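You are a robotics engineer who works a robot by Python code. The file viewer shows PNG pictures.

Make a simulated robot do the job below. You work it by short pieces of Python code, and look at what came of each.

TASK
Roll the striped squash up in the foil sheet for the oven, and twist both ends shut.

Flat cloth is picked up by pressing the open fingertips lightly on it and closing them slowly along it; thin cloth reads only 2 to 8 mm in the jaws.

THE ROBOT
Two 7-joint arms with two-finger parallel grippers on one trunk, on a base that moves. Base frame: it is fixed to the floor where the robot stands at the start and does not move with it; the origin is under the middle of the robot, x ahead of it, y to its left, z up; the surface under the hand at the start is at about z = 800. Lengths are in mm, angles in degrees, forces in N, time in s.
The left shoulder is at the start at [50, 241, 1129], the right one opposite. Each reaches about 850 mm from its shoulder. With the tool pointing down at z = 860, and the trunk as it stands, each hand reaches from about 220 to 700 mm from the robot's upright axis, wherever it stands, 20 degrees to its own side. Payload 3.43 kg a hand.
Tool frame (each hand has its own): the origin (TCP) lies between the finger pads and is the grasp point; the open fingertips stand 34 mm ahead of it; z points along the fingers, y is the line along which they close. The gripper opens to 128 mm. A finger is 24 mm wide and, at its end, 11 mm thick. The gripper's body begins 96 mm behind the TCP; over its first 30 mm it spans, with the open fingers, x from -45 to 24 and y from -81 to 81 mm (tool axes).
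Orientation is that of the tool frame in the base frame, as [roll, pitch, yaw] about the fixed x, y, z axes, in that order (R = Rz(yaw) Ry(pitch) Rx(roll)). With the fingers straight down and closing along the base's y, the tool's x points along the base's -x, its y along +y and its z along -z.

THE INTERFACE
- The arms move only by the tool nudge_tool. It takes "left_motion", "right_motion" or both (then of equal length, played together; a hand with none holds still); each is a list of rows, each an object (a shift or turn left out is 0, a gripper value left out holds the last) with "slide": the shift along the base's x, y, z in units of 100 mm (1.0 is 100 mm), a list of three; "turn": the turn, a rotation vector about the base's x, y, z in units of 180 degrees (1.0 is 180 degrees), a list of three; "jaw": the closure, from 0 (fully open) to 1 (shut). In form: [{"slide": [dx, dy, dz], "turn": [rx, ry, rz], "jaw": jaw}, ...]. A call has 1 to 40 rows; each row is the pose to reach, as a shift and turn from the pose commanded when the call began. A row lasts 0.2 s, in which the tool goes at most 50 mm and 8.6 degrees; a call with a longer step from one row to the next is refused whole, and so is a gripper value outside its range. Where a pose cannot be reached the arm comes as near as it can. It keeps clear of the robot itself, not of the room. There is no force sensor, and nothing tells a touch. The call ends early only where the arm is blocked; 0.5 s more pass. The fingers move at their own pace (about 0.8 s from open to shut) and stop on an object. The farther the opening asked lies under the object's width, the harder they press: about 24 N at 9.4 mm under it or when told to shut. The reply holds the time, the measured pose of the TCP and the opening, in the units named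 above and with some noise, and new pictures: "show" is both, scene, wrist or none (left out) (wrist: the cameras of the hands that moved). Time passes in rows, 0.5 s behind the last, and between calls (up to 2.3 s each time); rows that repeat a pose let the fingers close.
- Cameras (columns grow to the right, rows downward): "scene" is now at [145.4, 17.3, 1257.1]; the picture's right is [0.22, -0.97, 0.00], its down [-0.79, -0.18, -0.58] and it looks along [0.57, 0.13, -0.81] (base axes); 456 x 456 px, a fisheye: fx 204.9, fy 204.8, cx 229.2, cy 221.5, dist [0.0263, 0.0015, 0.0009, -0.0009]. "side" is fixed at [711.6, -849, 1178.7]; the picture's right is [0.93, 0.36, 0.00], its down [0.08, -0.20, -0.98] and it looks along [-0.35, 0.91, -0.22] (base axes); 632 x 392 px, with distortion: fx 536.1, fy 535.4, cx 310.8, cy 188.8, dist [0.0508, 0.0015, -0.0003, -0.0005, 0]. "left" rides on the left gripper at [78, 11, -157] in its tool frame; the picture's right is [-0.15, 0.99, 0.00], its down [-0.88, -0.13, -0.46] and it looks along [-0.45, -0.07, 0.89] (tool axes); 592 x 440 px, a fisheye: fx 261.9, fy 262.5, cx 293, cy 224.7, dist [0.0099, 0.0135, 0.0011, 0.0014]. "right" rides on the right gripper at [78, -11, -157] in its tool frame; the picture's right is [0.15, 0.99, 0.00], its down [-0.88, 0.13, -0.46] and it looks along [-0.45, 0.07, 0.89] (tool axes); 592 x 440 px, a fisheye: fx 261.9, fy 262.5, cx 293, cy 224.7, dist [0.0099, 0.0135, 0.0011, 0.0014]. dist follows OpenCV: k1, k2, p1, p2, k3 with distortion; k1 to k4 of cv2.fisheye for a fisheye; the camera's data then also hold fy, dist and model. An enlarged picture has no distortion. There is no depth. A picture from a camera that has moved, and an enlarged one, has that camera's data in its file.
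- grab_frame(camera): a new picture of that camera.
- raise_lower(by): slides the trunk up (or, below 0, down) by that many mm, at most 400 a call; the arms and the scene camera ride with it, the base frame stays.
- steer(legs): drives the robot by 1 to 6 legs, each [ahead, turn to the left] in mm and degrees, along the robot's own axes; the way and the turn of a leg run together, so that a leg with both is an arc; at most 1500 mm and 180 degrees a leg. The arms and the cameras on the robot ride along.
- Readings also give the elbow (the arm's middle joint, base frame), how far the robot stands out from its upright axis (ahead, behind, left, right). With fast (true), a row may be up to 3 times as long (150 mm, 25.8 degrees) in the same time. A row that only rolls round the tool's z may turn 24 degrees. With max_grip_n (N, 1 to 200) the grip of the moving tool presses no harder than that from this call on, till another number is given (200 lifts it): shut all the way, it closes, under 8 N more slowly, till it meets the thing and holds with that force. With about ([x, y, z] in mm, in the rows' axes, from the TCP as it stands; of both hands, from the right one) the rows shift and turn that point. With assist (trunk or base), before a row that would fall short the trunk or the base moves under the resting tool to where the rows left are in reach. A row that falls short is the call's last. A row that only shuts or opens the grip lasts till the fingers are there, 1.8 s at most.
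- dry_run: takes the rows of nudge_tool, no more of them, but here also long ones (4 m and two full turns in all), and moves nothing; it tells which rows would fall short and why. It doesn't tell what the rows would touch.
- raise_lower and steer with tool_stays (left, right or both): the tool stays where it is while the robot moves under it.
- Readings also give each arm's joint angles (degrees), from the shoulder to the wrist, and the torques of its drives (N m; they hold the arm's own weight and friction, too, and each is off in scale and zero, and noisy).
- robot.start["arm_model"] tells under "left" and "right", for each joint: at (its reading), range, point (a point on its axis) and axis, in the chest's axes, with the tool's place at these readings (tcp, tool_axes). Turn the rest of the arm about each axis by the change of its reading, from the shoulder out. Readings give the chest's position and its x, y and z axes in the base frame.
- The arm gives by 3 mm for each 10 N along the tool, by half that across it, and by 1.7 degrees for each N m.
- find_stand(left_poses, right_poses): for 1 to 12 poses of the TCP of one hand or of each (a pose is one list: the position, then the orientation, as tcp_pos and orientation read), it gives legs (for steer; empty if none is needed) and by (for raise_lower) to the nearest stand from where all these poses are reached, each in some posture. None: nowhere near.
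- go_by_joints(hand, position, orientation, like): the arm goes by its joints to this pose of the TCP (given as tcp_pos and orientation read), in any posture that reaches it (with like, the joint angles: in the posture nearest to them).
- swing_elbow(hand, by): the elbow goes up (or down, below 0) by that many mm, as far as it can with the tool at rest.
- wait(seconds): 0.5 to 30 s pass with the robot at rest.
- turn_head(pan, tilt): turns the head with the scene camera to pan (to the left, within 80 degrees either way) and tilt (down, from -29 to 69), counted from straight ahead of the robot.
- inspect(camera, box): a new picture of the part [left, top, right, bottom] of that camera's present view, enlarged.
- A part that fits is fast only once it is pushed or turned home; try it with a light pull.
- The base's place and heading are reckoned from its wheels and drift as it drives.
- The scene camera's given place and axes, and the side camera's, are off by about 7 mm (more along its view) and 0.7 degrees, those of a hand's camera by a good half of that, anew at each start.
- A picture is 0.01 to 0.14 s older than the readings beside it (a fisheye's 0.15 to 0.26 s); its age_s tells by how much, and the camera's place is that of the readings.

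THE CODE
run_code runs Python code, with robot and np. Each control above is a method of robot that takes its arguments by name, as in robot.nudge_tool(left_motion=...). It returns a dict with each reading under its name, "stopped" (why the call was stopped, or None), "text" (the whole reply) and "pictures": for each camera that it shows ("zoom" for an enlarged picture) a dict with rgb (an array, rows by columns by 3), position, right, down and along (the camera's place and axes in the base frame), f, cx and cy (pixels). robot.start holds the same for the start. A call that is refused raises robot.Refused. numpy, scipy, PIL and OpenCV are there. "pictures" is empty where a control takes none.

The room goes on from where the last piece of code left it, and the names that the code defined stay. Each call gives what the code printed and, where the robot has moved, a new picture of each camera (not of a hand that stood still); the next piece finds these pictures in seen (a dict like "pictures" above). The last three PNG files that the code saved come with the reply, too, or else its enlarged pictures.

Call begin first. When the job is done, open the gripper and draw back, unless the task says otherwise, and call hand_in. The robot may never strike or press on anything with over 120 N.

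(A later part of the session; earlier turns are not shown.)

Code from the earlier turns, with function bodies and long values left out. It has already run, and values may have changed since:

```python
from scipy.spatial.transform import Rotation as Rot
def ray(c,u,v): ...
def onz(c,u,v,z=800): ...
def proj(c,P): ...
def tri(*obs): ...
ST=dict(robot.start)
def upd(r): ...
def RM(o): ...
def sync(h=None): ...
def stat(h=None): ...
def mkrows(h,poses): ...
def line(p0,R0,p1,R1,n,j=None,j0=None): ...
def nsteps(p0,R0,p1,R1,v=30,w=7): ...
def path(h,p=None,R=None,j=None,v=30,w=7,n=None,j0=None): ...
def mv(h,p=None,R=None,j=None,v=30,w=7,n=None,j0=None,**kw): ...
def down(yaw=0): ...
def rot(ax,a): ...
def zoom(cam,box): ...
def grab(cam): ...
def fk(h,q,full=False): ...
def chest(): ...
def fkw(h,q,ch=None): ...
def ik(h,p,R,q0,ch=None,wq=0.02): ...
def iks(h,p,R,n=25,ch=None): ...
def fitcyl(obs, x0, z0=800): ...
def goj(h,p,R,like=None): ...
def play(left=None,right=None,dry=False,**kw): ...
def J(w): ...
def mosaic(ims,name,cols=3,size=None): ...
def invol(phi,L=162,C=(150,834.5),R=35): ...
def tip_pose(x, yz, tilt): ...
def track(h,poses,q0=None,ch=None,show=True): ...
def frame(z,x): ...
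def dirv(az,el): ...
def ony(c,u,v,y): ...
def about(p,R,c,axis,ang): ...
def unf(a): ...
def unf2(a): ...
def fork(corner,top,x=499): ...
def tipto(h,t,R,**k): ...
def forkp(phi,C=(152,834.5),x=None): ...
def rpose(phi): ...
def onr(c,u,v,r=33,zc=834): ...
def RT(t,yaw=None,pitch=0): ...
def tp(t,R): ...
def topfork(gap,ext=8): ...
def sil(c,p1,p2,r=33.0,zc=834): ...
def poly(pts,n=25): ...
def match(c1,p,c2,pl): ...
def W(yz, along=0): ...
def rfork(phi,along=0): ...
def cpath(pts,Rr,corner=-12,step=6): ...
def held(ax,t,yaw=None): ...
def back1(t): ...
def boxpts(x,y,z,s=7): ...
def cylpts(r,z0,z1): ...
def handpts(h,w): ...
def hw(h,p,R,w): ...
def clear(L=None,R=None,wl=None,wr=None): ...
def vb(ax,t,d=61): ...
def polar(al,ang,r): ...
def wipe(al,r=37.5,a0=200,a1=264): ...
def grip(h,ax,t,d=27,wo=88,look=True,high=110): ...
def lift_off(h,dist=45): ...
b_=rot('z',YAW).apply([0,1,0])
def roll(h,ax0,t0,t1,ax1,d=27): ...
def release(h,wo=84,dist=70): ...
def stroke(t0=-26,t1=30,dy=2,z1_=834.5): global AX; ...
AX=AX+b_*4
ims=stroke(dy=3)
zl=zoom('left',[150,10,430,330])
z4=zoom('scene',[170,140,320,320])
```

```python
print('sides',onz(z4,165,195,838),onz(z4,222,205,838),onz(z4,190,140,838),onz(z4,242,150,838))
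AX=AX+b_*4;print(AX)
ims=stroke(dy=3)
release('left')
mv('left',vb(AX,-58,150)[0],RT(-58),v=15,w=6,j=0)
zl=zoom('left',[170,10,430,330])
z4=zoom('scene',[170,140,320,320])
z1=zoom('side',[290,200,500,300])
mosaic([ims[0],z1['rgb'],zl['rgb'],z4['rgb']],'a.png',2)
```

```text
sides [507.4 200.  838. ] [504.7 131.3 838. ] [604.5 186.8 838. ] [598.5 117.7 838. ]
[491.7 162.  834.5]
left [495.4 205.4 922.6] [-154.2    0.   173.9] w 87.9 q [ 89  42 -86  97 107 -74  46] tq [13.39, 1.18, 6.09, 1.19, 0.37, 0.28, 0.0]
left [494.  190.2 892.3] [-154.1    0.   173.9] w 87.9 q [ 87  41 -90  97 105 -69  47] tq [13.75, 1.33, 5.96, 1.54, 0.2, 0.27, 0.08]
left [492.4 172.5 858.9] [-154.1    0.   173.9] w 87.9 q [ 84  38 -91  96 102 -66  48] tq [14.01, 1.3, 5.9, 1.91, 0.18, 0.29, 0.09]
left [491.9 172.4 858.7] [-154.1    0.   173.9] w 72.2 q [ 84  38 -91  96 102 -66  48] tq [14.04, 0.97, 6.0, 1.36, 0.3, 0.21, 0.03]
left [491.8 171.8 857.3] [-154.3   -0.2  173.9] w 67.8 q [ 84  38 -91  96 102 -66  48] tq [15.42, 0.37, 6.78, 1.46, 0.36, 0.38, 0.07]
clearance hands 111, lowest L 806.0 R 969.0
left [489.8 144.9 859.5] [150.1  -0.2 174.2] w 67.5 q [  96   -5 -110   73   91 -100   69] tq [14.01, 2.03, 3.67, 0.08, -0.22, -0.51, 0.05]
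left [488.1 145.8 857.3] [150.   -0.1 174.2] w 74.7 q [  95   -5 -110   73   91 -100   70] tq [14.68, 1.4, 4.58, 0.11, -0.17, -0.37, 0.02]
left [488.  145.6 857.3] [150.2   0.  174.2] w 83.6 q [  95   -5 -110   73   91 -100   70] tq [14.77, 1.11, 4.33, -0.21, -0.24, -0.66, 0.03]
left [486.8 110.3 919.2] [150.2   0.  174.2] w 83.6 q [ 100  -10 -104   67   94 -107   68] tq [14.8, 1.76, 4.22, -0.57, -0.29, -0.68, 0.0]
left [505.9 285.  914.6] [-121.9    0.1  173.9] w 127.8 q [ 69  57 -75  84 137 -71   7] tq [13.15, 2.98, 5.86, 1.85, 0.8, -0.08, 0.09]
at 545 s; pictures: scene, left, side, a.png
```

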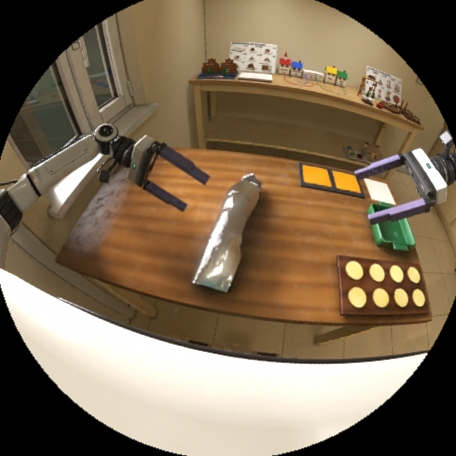

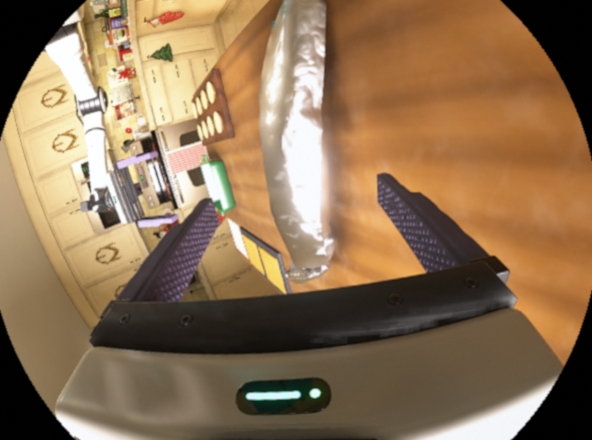

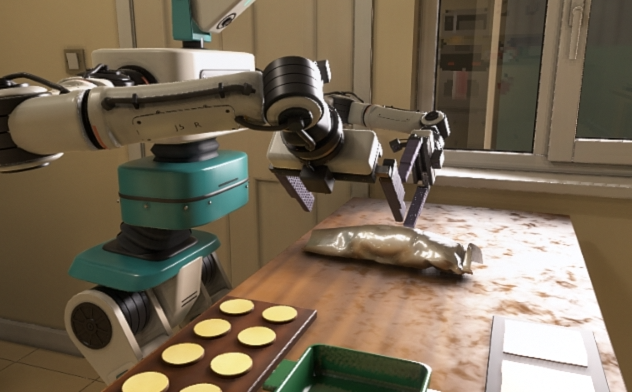

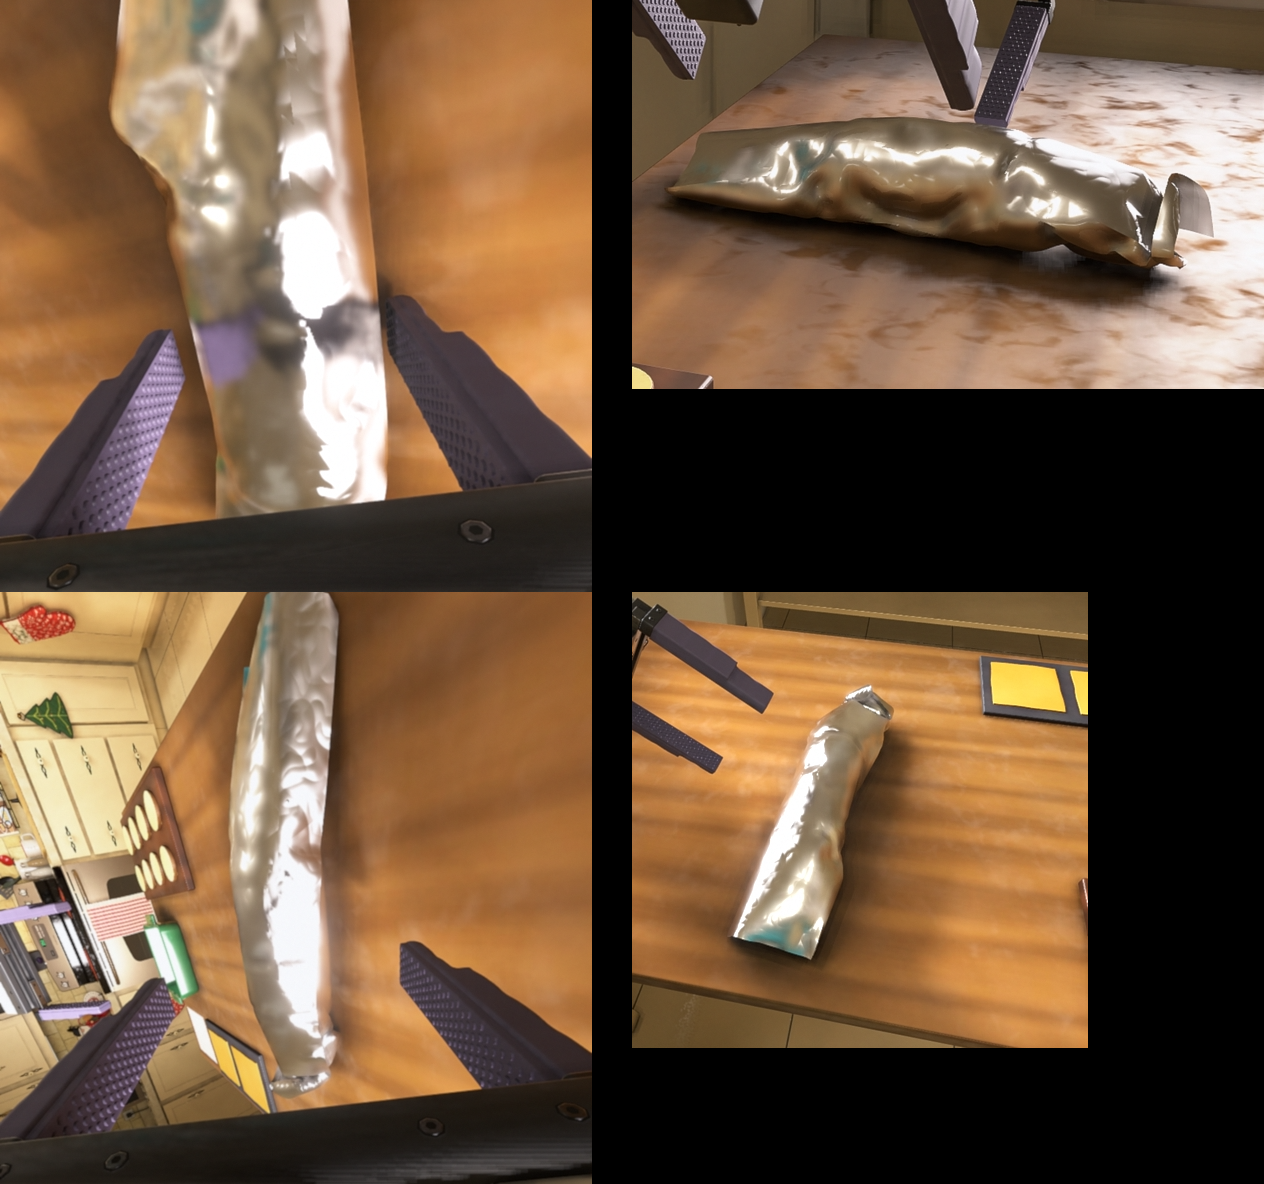

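```python
print('sides',onz(z4,160,200,838),onz(z4,215,212,838),onz(z4,178,150,838),onz(z4,238,160,838))
print('ends',onz(z4,140,356,835),onz(z4,240,105,835))
AX=np.array([493,166,834.5])
im=grip('left',AX,-10,d=17,wo=100,high=110)
P=[vb(AX+[0,0,z],-10,17) for z in (3,7,12,18,25)]
play(left=P);stat('left')
zl=zoom('left',[170,10,430,330])
z1=zoom('side',[290,180,500,300])
mosaic([im,zl['rgb'],z1['rgb']],'a.png',2)
```

```text
sides [498.3 204.1 838. ] [492.5 137.9 838. ] [582.8 198.7 838. ] [579.1 120.8 838. ]
ends [315.5 183.5 835. ] [689.  129.7 835. ]
left [494.9 186.3 943.5] [-170.2    0.   173.8] w 99.3 q [ 96  31 -90  95 101 -84  58] tq [14.6, 0.92, 5.59, 0.11, 0.15, -0.08, 0.01]
left [494.9 176.9 898.9] [-170.     0.   173.8] w 99.3 q [ 94  30 -94  95  98 -79  58] tq [14.45, 0.71, 5.85, 0.27, -0.05, 0.11, 0.0]
left [494.9 168.5 850.8] [-170.     0.1  173.8] w 99.3 q [ 89  28 -96  94  94 -75  59] tq [14.54, 0.82, 5.82, 1.31, -0.02, 0.05, 0.08]
left [494.5 168.1 850.9] [-170.     0.1  173.8] w 71.6 q [ 89  28 -96  94  94 -75  59] tq [14.61, 0.82, 5.64, 1.07, -0.01, -0.11, 0.05]
left [494.4 168.1 850.6] [-169.7    0.1  173.7] w 68.0 q [ 88  28 -96  94  94 -75  59] tq [14.56, 1.42, 6.04, 1.21, -0.05, -0.01, 0.02]
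left [493.4 168.5 876.2] [-169.8    0.1  173.7] w 67.2 q [ 90  28 -94  95  95 -77  59] tq [16.22, 0.29, 7.08, 0.69, 0.11, 0.2, 0.07]
at 555 s; pictures: scene, left, side, a.png
```

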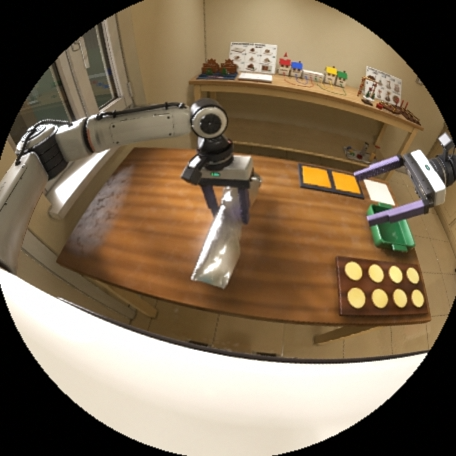

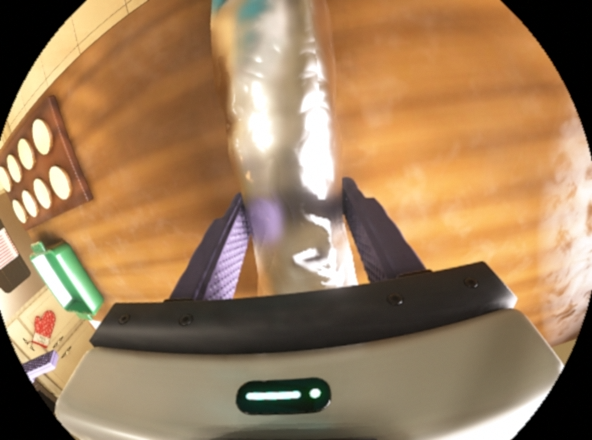

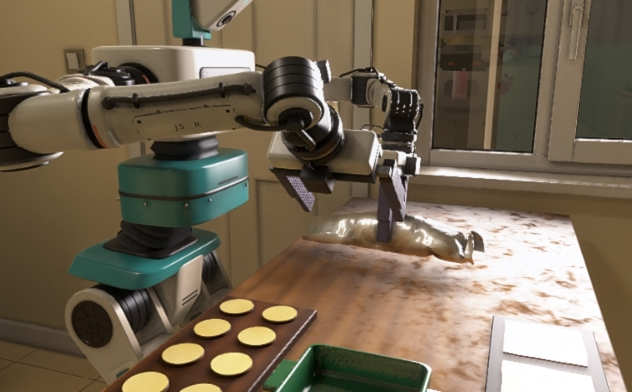

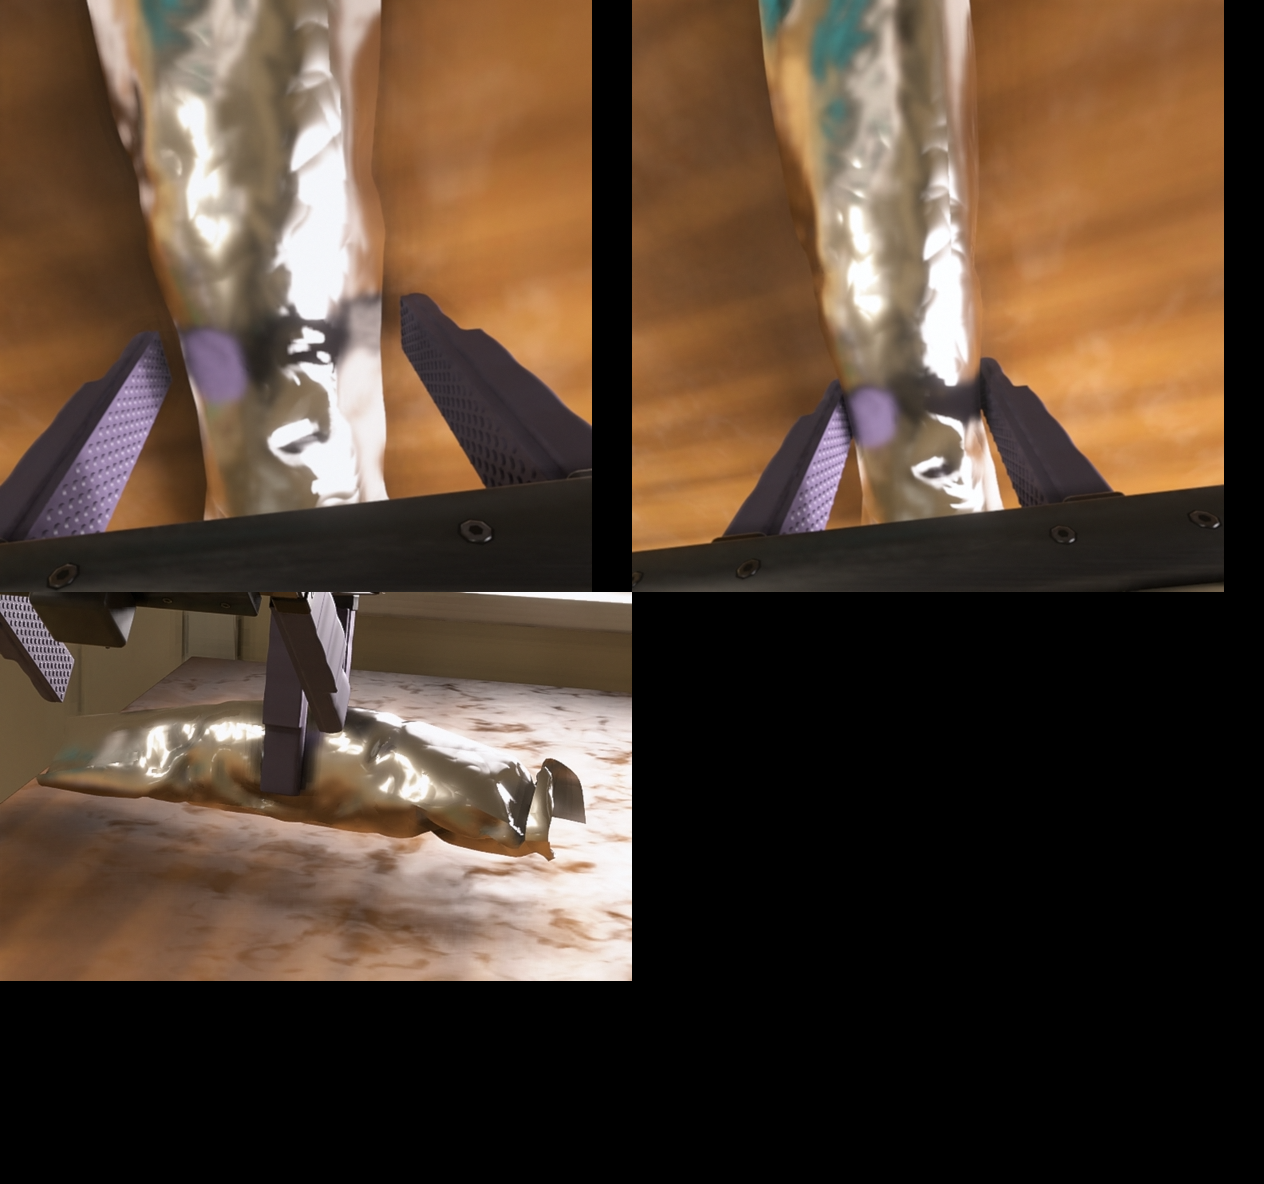

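```python
C=np.array([520,185,960.]);AZ=80
def Hpose(yaw,t=0,c=None):
    R=RT(t,yaw);return (C if c is None else c)-17*R.apply([0,0,1]),R,None
def Tpose(dist,rho,j=None,off=(0,0,0)):
    z=dirv(AZ,0);R=Rot.from_rotvec(z*np.radians(rho))*frame(z,[0,0,1]);return C-(dist+34)*z+np.array(off,float),R,j
_=track('left',[Hpose(y) for y in (-6,40,80,0,-50,-100)]);print()
_=track('right',[Tpose(220,0),Tpose(130,0),Tpose(130,60),Tpose(130,0),Tpose(130,-90),Tpose(100,-180),Tpose(100,-240)])
clear([Hpose(80)],[Tpose(100,r) for r in range(0,360,30)],68,128)
clear([Hpose(-100)],[Tpose(100,r) for r in range(0,360,30)],68,128)
```

```text
[520. 185. 977.] [102  22 -92  85 101 -94  57] err 0.0 elb [ 366.4  442.5 1190.6] wr [ 520.  185. 1213.]
[520. 185. 977.] [104  22 -94  85 103 -92 103] err 0.0 elb [ 364.6  441.9 1199.5] wr [ 520.  185. 1213.]
[520. 185. 977.] [106  22 -97  85 105 -90 142] err 0.0 elb [ 362.6  441.  1208.4] wr [ 520.  185. 1213.]
[520. 185. 977.] [103  22 -93  85 101 -93  63] err 0.0 elb [ 365.6  442.3 1194.4] wr [ 520.  185. 1213.]
[520. 185. 977.] [101  22 -91  85 100 -94  13] err 0.0 elb [ 367.1  442.6 1186.8] wr [ 520.  185. 1213.]
[520. 185. 977.] [ 99  22 -89  85  98 -96 -37] err 0.0 elb [ 368.3  442.5 1180.2] wr [ 520.   185.1 1213. ]

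[475.9 -65.1 960. ] [ 27  65 -43 100 162 -54  80] err 0.0 elb [ 162.7 -414.5 1011.2] wr [ 435.  -297.6  960. ]
[491.5  23.5 960. ] [ 35  55 -51 103 153 -41  86] err 0.0 elb [ 205.9 -382.3  982. ] wr [ 450.6 -208.9  960. ]
[491.5  23.5 960. ] [ 42  57 -60 103 162 -40 140] err 0.0 elb [ 214.2 -389.8 1003. ] wr [ 450.6 -208.9  960. ]
[491.5  23.5 960. ] [ 32  53 -46 103 149 -43  90] err 0.0 elb [ 201.8 -377.4  971.2] wr [ 450.6 -208.9  960. ]
[491.5  23.5 960. ] [ 22  44 -29 103 131 -50  12] err 0.0 elb [ 185.6 -346.4  923.8] wr [ 450.6 -208.9  960. ]
[496.7  53.  960. ] [ 19  32 -21 103 115 -56 -69] err 0.0 elb [ 188.9 -295.6  884.7] wr [ 455.8 -179.4  960. ]
[496.7  53.  960. ] [  17   26  -15  103  109  -61 -126] err 0.0 elb [ 184.3 -271.5  869.1] wr [ 455.8 -179.4  960. ]
clearance hands 80, lowest L 943.0 R 854.3
clearance hands 66, lowest L 943.0 R 854.3
at 555 s; pictures: none, as the robot has not moved
```

```python
p,R,_=Hpose(-6)
P=path('left',p,R,v=10,w=3);clear(P);play(left=P)
P=path('right',*Tpose(260,0)[:2],v=12,w=5,j=0);clear(None,P);play(right=P);stat('right')
P=[Hpose(y) for y in np.arange(-2,80.1,4)]+[Hpose(80)];clear(P);play(left=P);stat('left')
r=upd(robot.swing_elbow(hand='right',by=-70));stat('right');print(ST['right_elbow'])
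r=upd(robot.turn_head(pan=0,tilt=40))
z4=zoom('scene',[130,130,350,300])
zr=zoom('right',[190,80,410,300])
zl=zoom('left',[170,0,430,260])
```

```text
clearance hands 222, lowest L 844.8 R 969.0
clearance hands 207, lowest L 943.0 R 905.0
right [ 468.7 -105.5  959.2] [-101.   -89.7    1.4] w 127.7 q [ 23  68 -38  97 164 -60  79] tq [8.13, 8.41, 6.56, 2.54, 0.92, -0.14, -0.12]
clearance hands 207, lowest L 943.0 R 905.0
left [519.4 185.3 976.6] [180.    0.2 -99.8] w 67.2 q [107  21 -98  84 106 -90 142] tq [16.5, 0.67, 6.82, -1.08, 0.04, -0.21, 0.05]
right [ 468.8 -105.4  958.9] [-99.8 -89.7  -0.1] w 127.7 q [ 10  55 -12  97 144 -67  94] tq [8.81, 8.37, 5.37, 3.4, 0.93, 0.15, -0.06]
[131.8, -390.8, 953.4]
at 568 s; pictures: scene, right, left, side, 543_zoom.png, 544_zoom.png, 545_zoom.png
```

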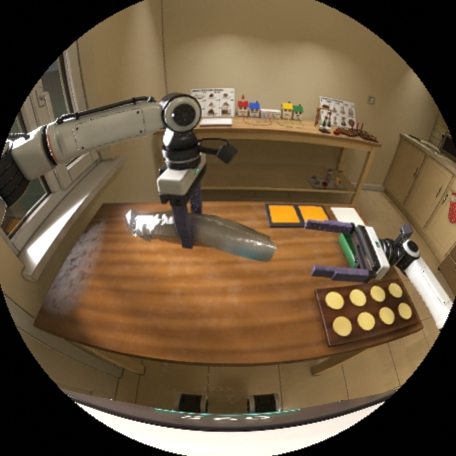

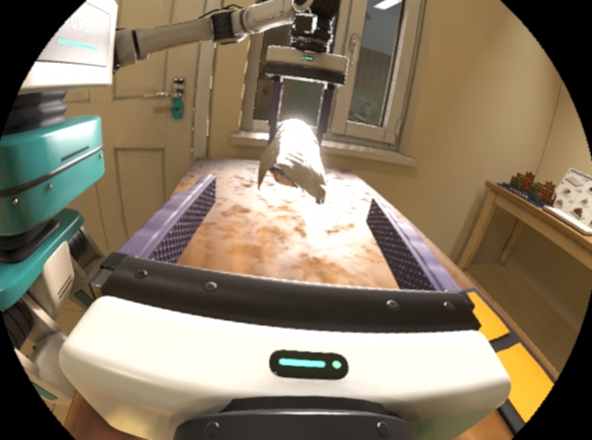

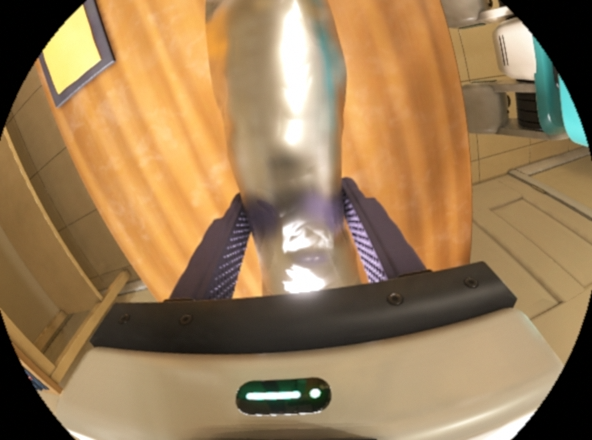

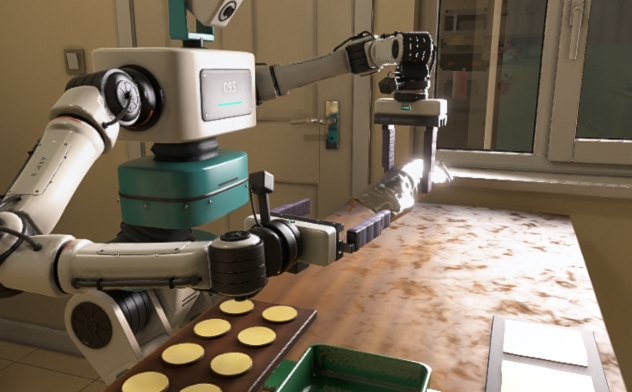

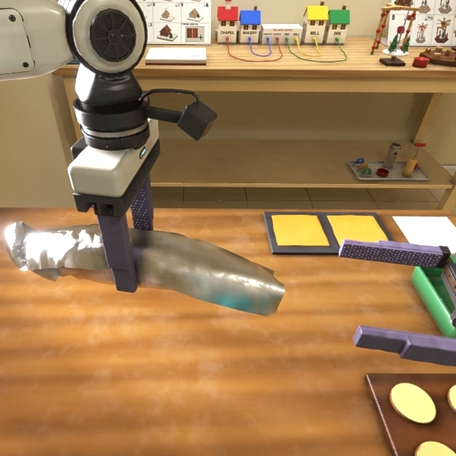

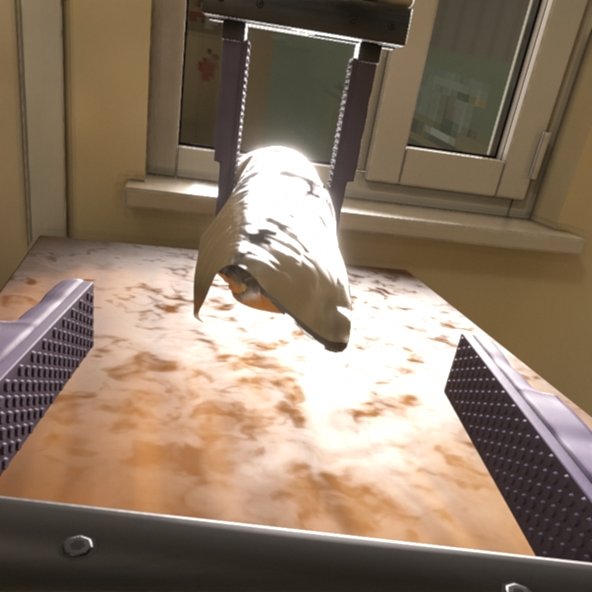

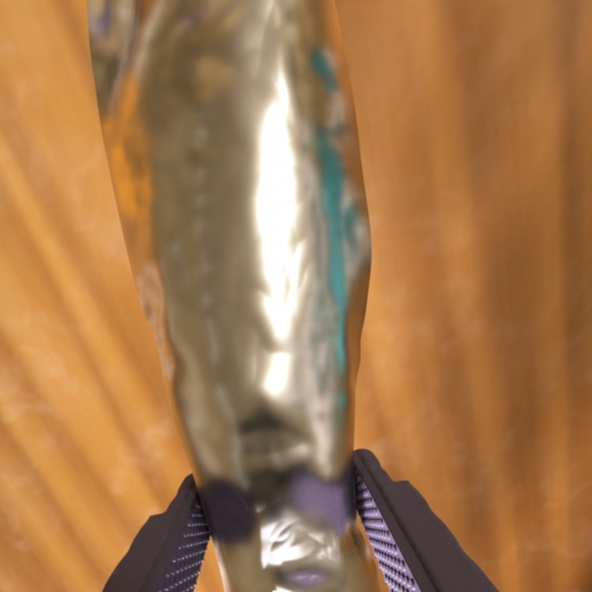

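```python
def loc(p):
    z=dirv(AZ,0);s=np.cross([0,0,1],z);d=np.array(p)-C;return np.array([-d@z,d@s,d[2]])
for a,b in [((197,318),(273,315)),((232,265),(285,290)),((345,350),(275,270))]:
    p,e=tri((zr,*a),(z4,*b));print(p,loc(p),e)
print(proj(z4,[C-dirv(AZ,0)*d for d in(-190,-83,0,83,190)]))
print(proj(zr,[C-dirv(AZ,0)*d for d in(0,83,190)]))
```

```text
[457.4  18.5 937.8] [174.8  32.8 -22.2] [3.0, 3.0]
[469.6   7.2 968.4] [183.8  18.8   8.4] [2.6, 2.6]
[532.4   4.7 934.5] [175.4 -43.5 -25.5] [6.0, 6.0]
[[  3.  248.7]
 [ 77.1 258.4]
 [137.9 266.4]
 [201.9 274.8]
 [289.4 286.3]]
[[276.1 213.9]
 [275.8 238.2]
 [275.1 289.3]]
at 568 s; pictures: none, as the robot has not moved
```

```python
sv=np.cross([0,0,1],dirv(AZ,0))
off=sv*-4+np.array([0,0,-6])
mv('right',*Tpose(200,0,off=off)[:2],v=12,max_grip_n=200)
mv('right',*Tpose(116,0,off=off)[:2],v=8)
a=zoom('right',[190,80,410,300])['rgb']
mv('right',*Tpose(114,0,off=off)[:2],j=J(70),j0=0,n=6)
mv('right',*Tpose(108,0,off=off*0.5)[:2],j=J(12),j0=J(70),n=14)
b=zoom('right',[190,80,410,300])['rgb']
c=zoom('scene',[165,180,305,290])['rgb']
d=zoom('left',[170,0,430,260])['rgb']
stat('left')
mosaic([a,b,c,d],'a.png',2)
```

```text
right [483.3 -46.5 953. ] [-87.5 -89.8 -12.2] w 127.7 q [ 16  49 -20  99 138 -60  98] tq [9.46, 6.44, 5.36, 4.26, 0.8, 0.25, -0.01]
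right [497.5  36.3 954.9] [-102.7  -89.8    3.1] w 127.7 q [ 24  41 -30 101 128 -51 104] tq [10.88, 3.21, 4.71, 4.22, 0.75, 0.37, -0.1]
right [497.4  38.8 955.1] [ 94.1 -89.8 165.8] w 69.5 q [ 23  41 -30 101 128 -50 104] tq [10.44, 3.06, 4.61, 4.63, 0.73, 0.27, -0.05]
right [497.8  44.3 957. ] [-122.   -89.8   22.1] w 12.7 q [ 24  40 -30 102 127 -49 105] tq [10.76, 3.0, 4.63, 4.08, 0.63, 0.32, -0.02]
left [519.3 185.  976.6] [180.    0.1 -99.8] w 67.2 q [107  21 -98  84 106 -90 142] tq [16.83, 1.29, 6.36, -0.87, -0.09, -0.23, 0.04]
at 594 s; pictures: scene, right, side, a.png
```

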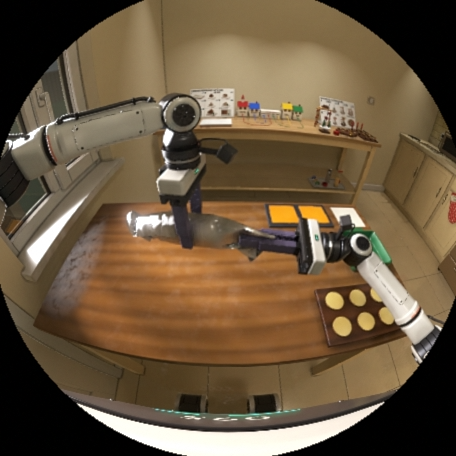

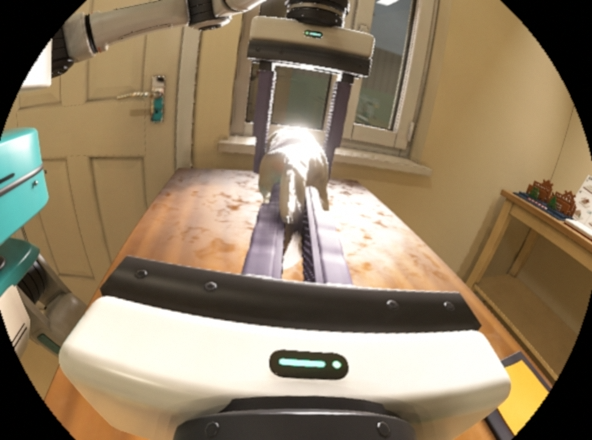

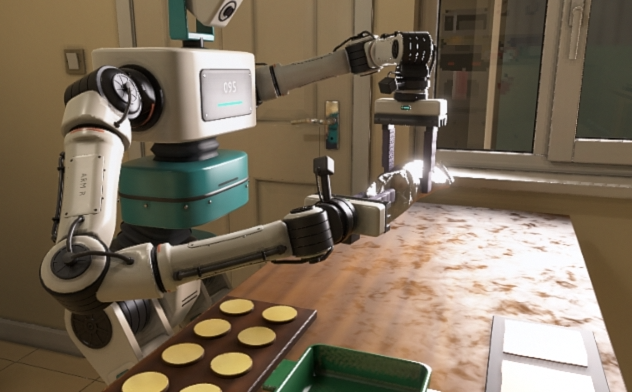

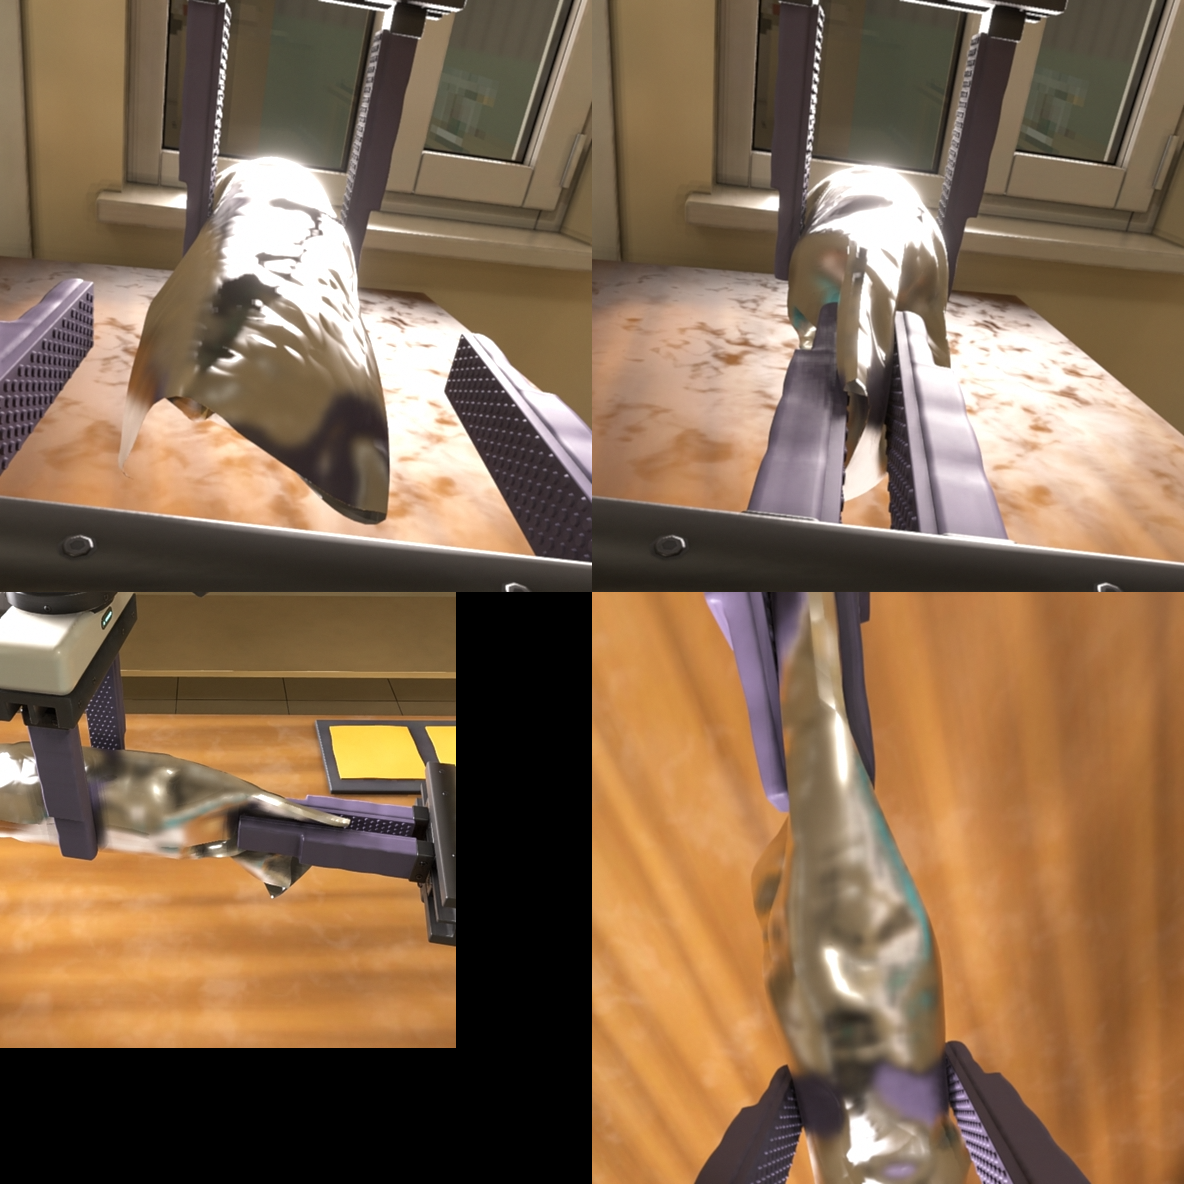

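```python
mv('right',j=0,j0=J(12),n=6);mv('right',j=0,n=2)
off=np.array([0,0,-12.])
mv('right',*Tpose(125,0,off=off)[:2],v=8)
a=zoom('scene',[165,180,305,290])['rgb']
P=[Tpose(125,r,off=off) for r in np.arange(-10,-91,-10)];clear(None,P,wr=128);play(right=P);stat('right');print(ST['right_elbow'])
b=zoom('scene',[165,180,305,290])['rgb']
c=zoom('right',[190,80,410,300])['rgb']
mosaic([a,b,c],'a.png',2)
```

```text
right [497.8  44.5 956.9] [-121.6  -89.7   21.6] w 128.1 q [ 24  40 -30 102 127 -49 105] tq [9.86, 3.37, 5.1, 4.52, 0.74, 0.28, -0.11]
right [497.7  44.5 956.9] [-121.4  -89.7   21.3] w 128.1 q [ 24  40 -30 102 127 -49 105] tq [10.17, 3.72, 4.86, 4.63, 0.68, 0.35, -0.06]
right [492.1  28.2 948.9] [-119.1  -89.7   18.9] w 128.1 q [ 22  42 -28 102 129 -51 103] tq [9.79, 3.65, 5.24, 4.1, 0.84, 0.17, -0.17]
clearance hands 96, lowest L 943.0 R 861.1
right [492.9  29.5 947.5] [ 89.9   0.1 170. ] w 128.1 q [ 16  30 -14 102 114 -62  20] tq [9.26, 2.79, 3.93, 4.87, 0.95, 0.3, -0.06]
[170.9, -289.9, 872.8]
at 600 s; pictures: scene, right, side, a.png
```

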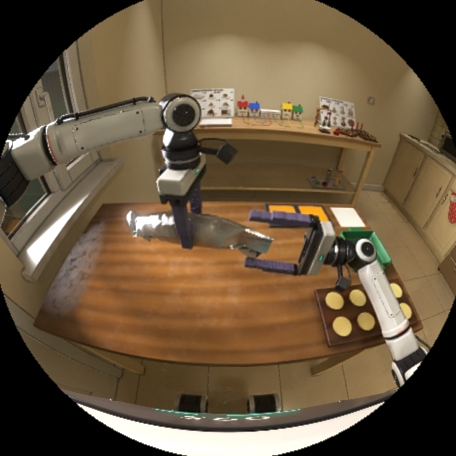

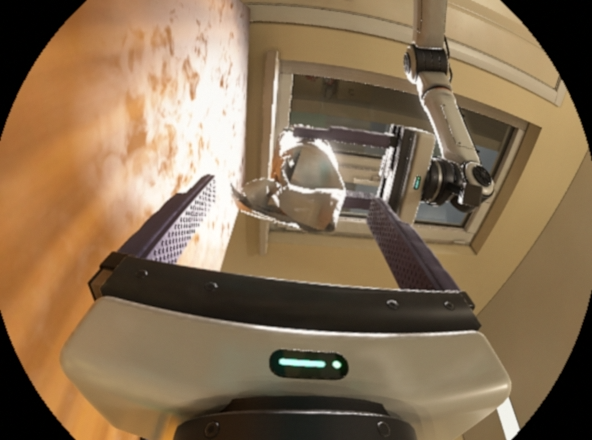

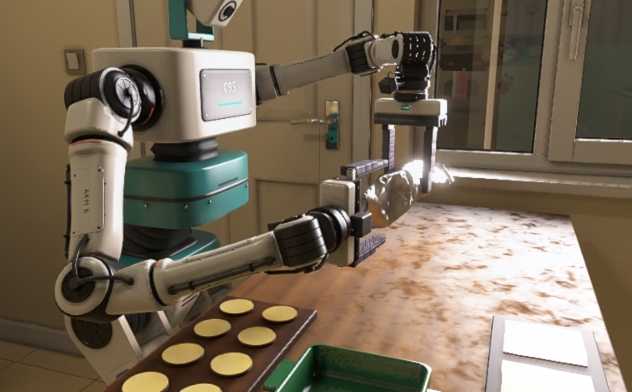

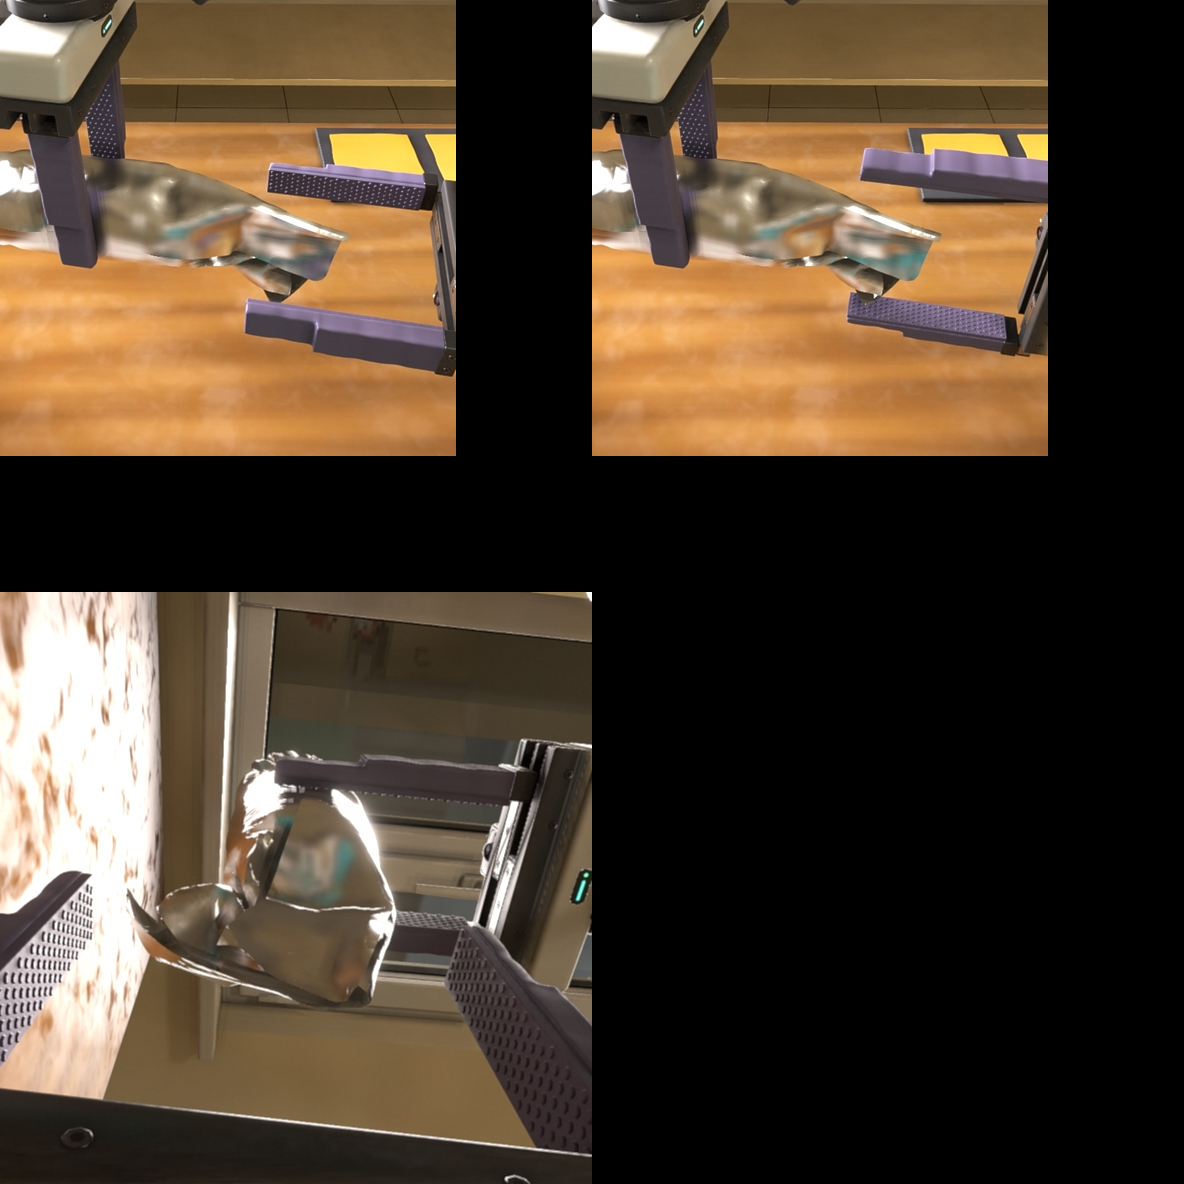

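```python
r=upd(robot.swing_elbow(hand='right',by=40));print(ST['right_elbow'])
mv('right',*Tpose(114,-90,off=off)[:2],v=6)
mv('right',*Tpose(112,-90,off=off)[:2],j=J(70),j0=0,n=8)
mv('right',*Tpose(108,-90,off=[0,0,0])[:2],j=J(14),j0=J(70),n=14)
a=zoom('scene',[165,180,305,290])['rgb']
b=zoom('right',[190,80,410,300])['rgb']
mv('right',j=J(100),j0=J(14),n=6)
mv('right',*Tpose(135,-90)[:2],v=8)
c=zoom('scene',[165,180,305,290])['rgb']
d=zoom('right',[190,80,410,300])['rgb']
mosaic([a,b,c,d],'a.png',2)
```

```text
[182.4, -337.0, 910.7]
right [492.8  39.9 948.3] [ 89.9  -0.1 169.8] w 128.1 q [ 22  40 -29 102 127 -50  13] tq [9.84, 3.65, 4.52, 4.84, 0.71, 0.34, 0.02]
right [495.3  40.4 947.7] [ 89.9  -0.2 169.8] w 70.1 q [ 22  40 -29 102 127 -50  14] tq [10.17, 2.91, 4.6, 4.55, 0.77, 0.27, -0.04]
right [496.2  45.7 959. ] [ 90.1  -0.1 169.9] w 14.5 q [ 24  40 -30 103 126 -49  16] tq [10.48, 3.46, 4.72, 4.46, 0.72, 0.34, 0.01]
right [496.6  45.8 959.1] [ 90.2  -0.2 169.9] w 100.3 q [ 24  40 -30 103 126 -49  16] tq [10.35, 3.32, 4.71, 4.22, 0.76, 0.3, -0.07]
right [490.6  18.4 959.4] [ 90.2  -0.3 169.8] w 100.3 q [ 21  43 -26 103 129 -52  14] tq [9.78, 4.04, 4.85, 4.46, 0.78, 0.18, -0.08]
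at 618 s; pictures: scene, right, side, a.png
```

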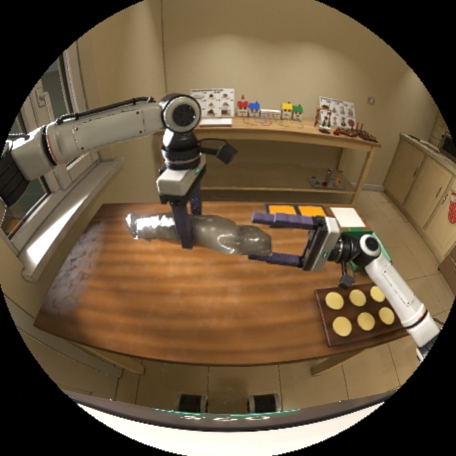

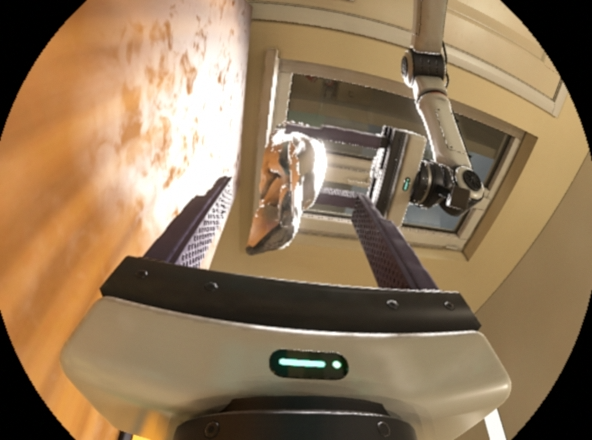

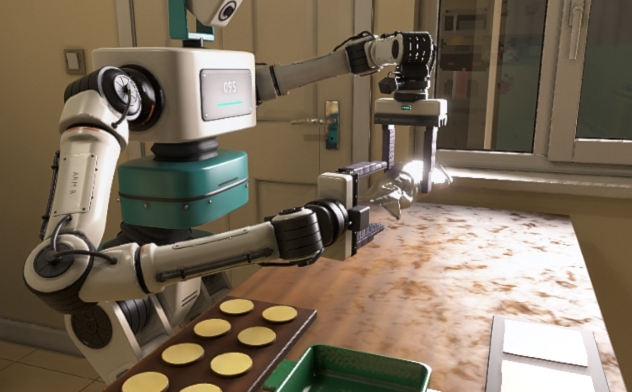

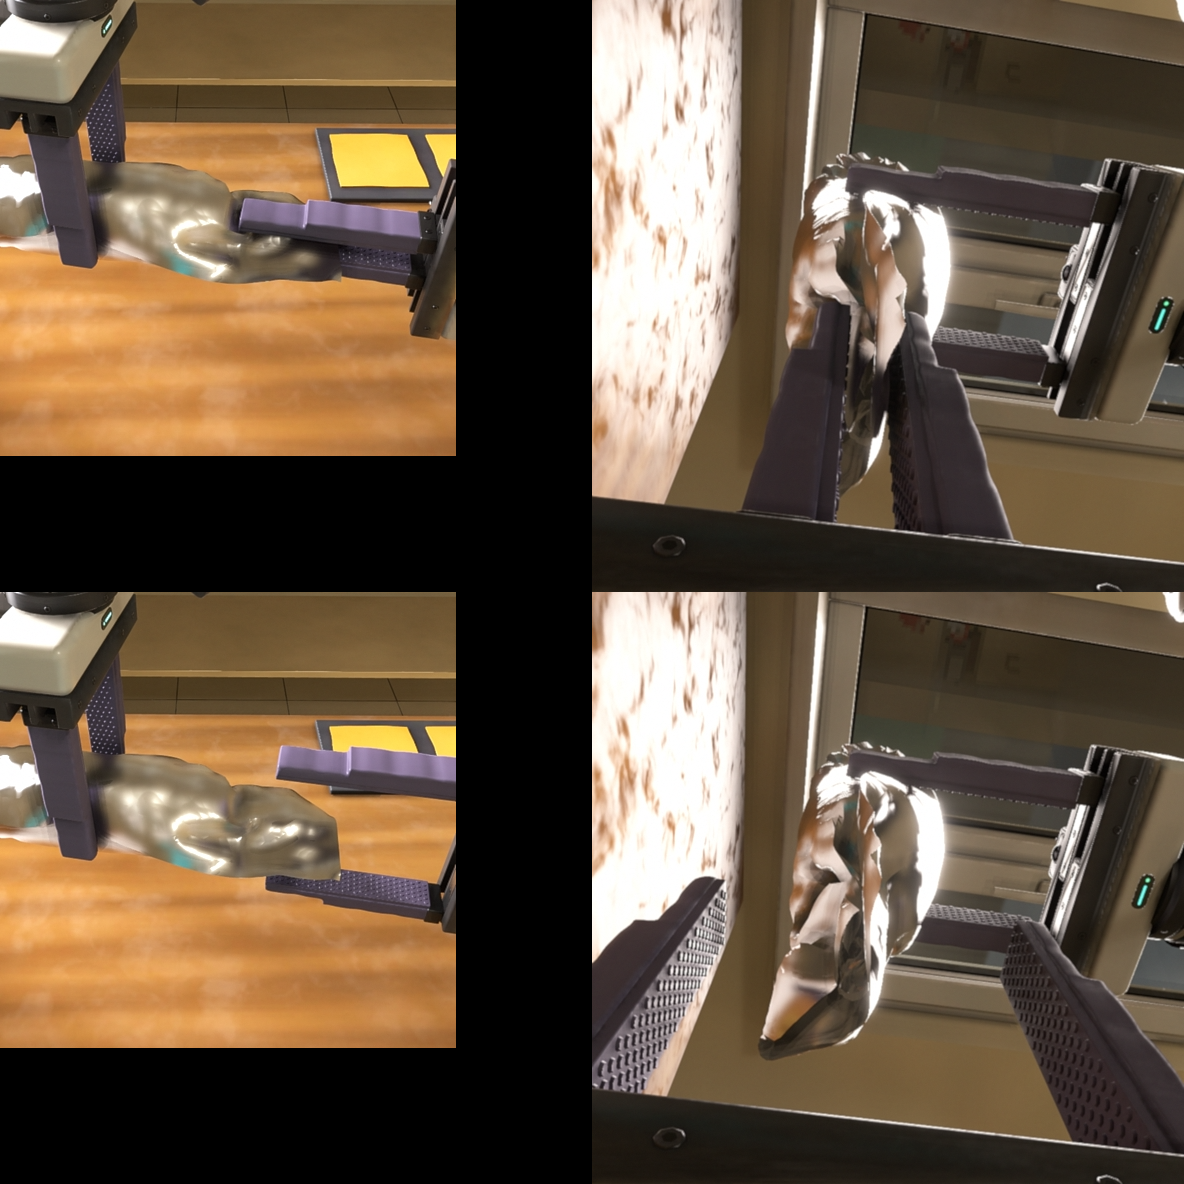

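```python
mv('right',j=0,n=3)
P=[Tpose(135,r) for r in np.arange(-75,61,15)];play(right=P);stat('right');print(ST['right_elbow'],[l for l in ST['text'].split('\n') if 'allow' in l])
mv('right',j=J(40),j0=0,n=8);mv('right',j=1,j0=J(40),n=8);mv('right',j=1,n=2)
def twist(r0,r1,d0,d1,step=6):
    n=int(np.ceil(abs(r1-r0)/step));P=[Tpose(d0+(d1-d0)*i/n,r0+(r1-r0)*i/n) for i in range(1,n+1)]
    play(right=P);stat();print(ST['right_elbow'],'T err',loc(ST['right_tcp_pos'])-[d1+34,0,0],'H err',loc(ST['left_tcp_pos'])-[0,0,17])
    return [zoom('scene',[165,180,305,290])['rgb'],zoom('left',[180,0,400,200])['rgb']]
ims=[zoom('scene',[165,180,305,290])['rgb'],zoom('left',[180,0,400,200])['rgb']]
ims+=twist(60,-60,135,130)
mosaic(ims,'a.png',2)
```

```text
right [490.6  19.  961.1] [ 90.1   0.2 169.9] w 128.1 q [ 21  43 -26 103 129 -52  14] tq [9.86, 3.92, 4.62, 4.42, 0.83, 0.25, -0.07]
right [489.   17.7 959.8] [-90.2 -29.9  -9.7] w 128.1 q [ 33  54 -46 103 149 -43 150] tq [9.45, 4.96, 5.68, 3.9, 0.6, 0.1, -0.08]
[197.6, -378.9, 973.2] ["right joints allow a turn about the tool's z of: [30.0, -350.0]"]
right [489.6  18.2 959.3] [-89.8 -29.8 -10. ] w 38.2 q [ 32  54 -46 102 150 -44 150] tq [9.75, 4.35, 6.11, 3.4, 0.77, -0.01, -0.15]
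right [490.3  18.8 960. ] [-90.2 -29.9  -9.7] w 1.9 q [ 33  54 -46 103 149 -43 150] tq [10.23, 4.31, 5.6, 3.62, 0.64, 0.11, -0.07]
right [490.3  18.9 960. ] [-90.2 -29.9  -9.7] w 1.9 q [ 33  54 -46 103 149 -43 150] tq [10.52, 4.09, 5.97, 3.62, 0.68, 0.0, -0.09]
left [519.2 185.  976.5] [-180.     0.1 -100. ] w 67.1 q [107  21 -98  84 106 -90 142] tq [16.95, 1.63, 6.29, -1.1, -0.2, -0.35, 0.04]
right [491.2  22.9 959.3] [ 89.7 -30.2 170.3] w 1.9 q [ 19  39 -22 103 124 -55  47] tq [10.23, 4.15, 4.56, 4.84, 0.77, 0.28, -0.11]
[180.8, -328.1, 900.5] T err [ 0.6  0.2 -0.7] H err [ 0.1  0.8 -0.5]
at 652 s; pictures: scene, right, side, a.png
```

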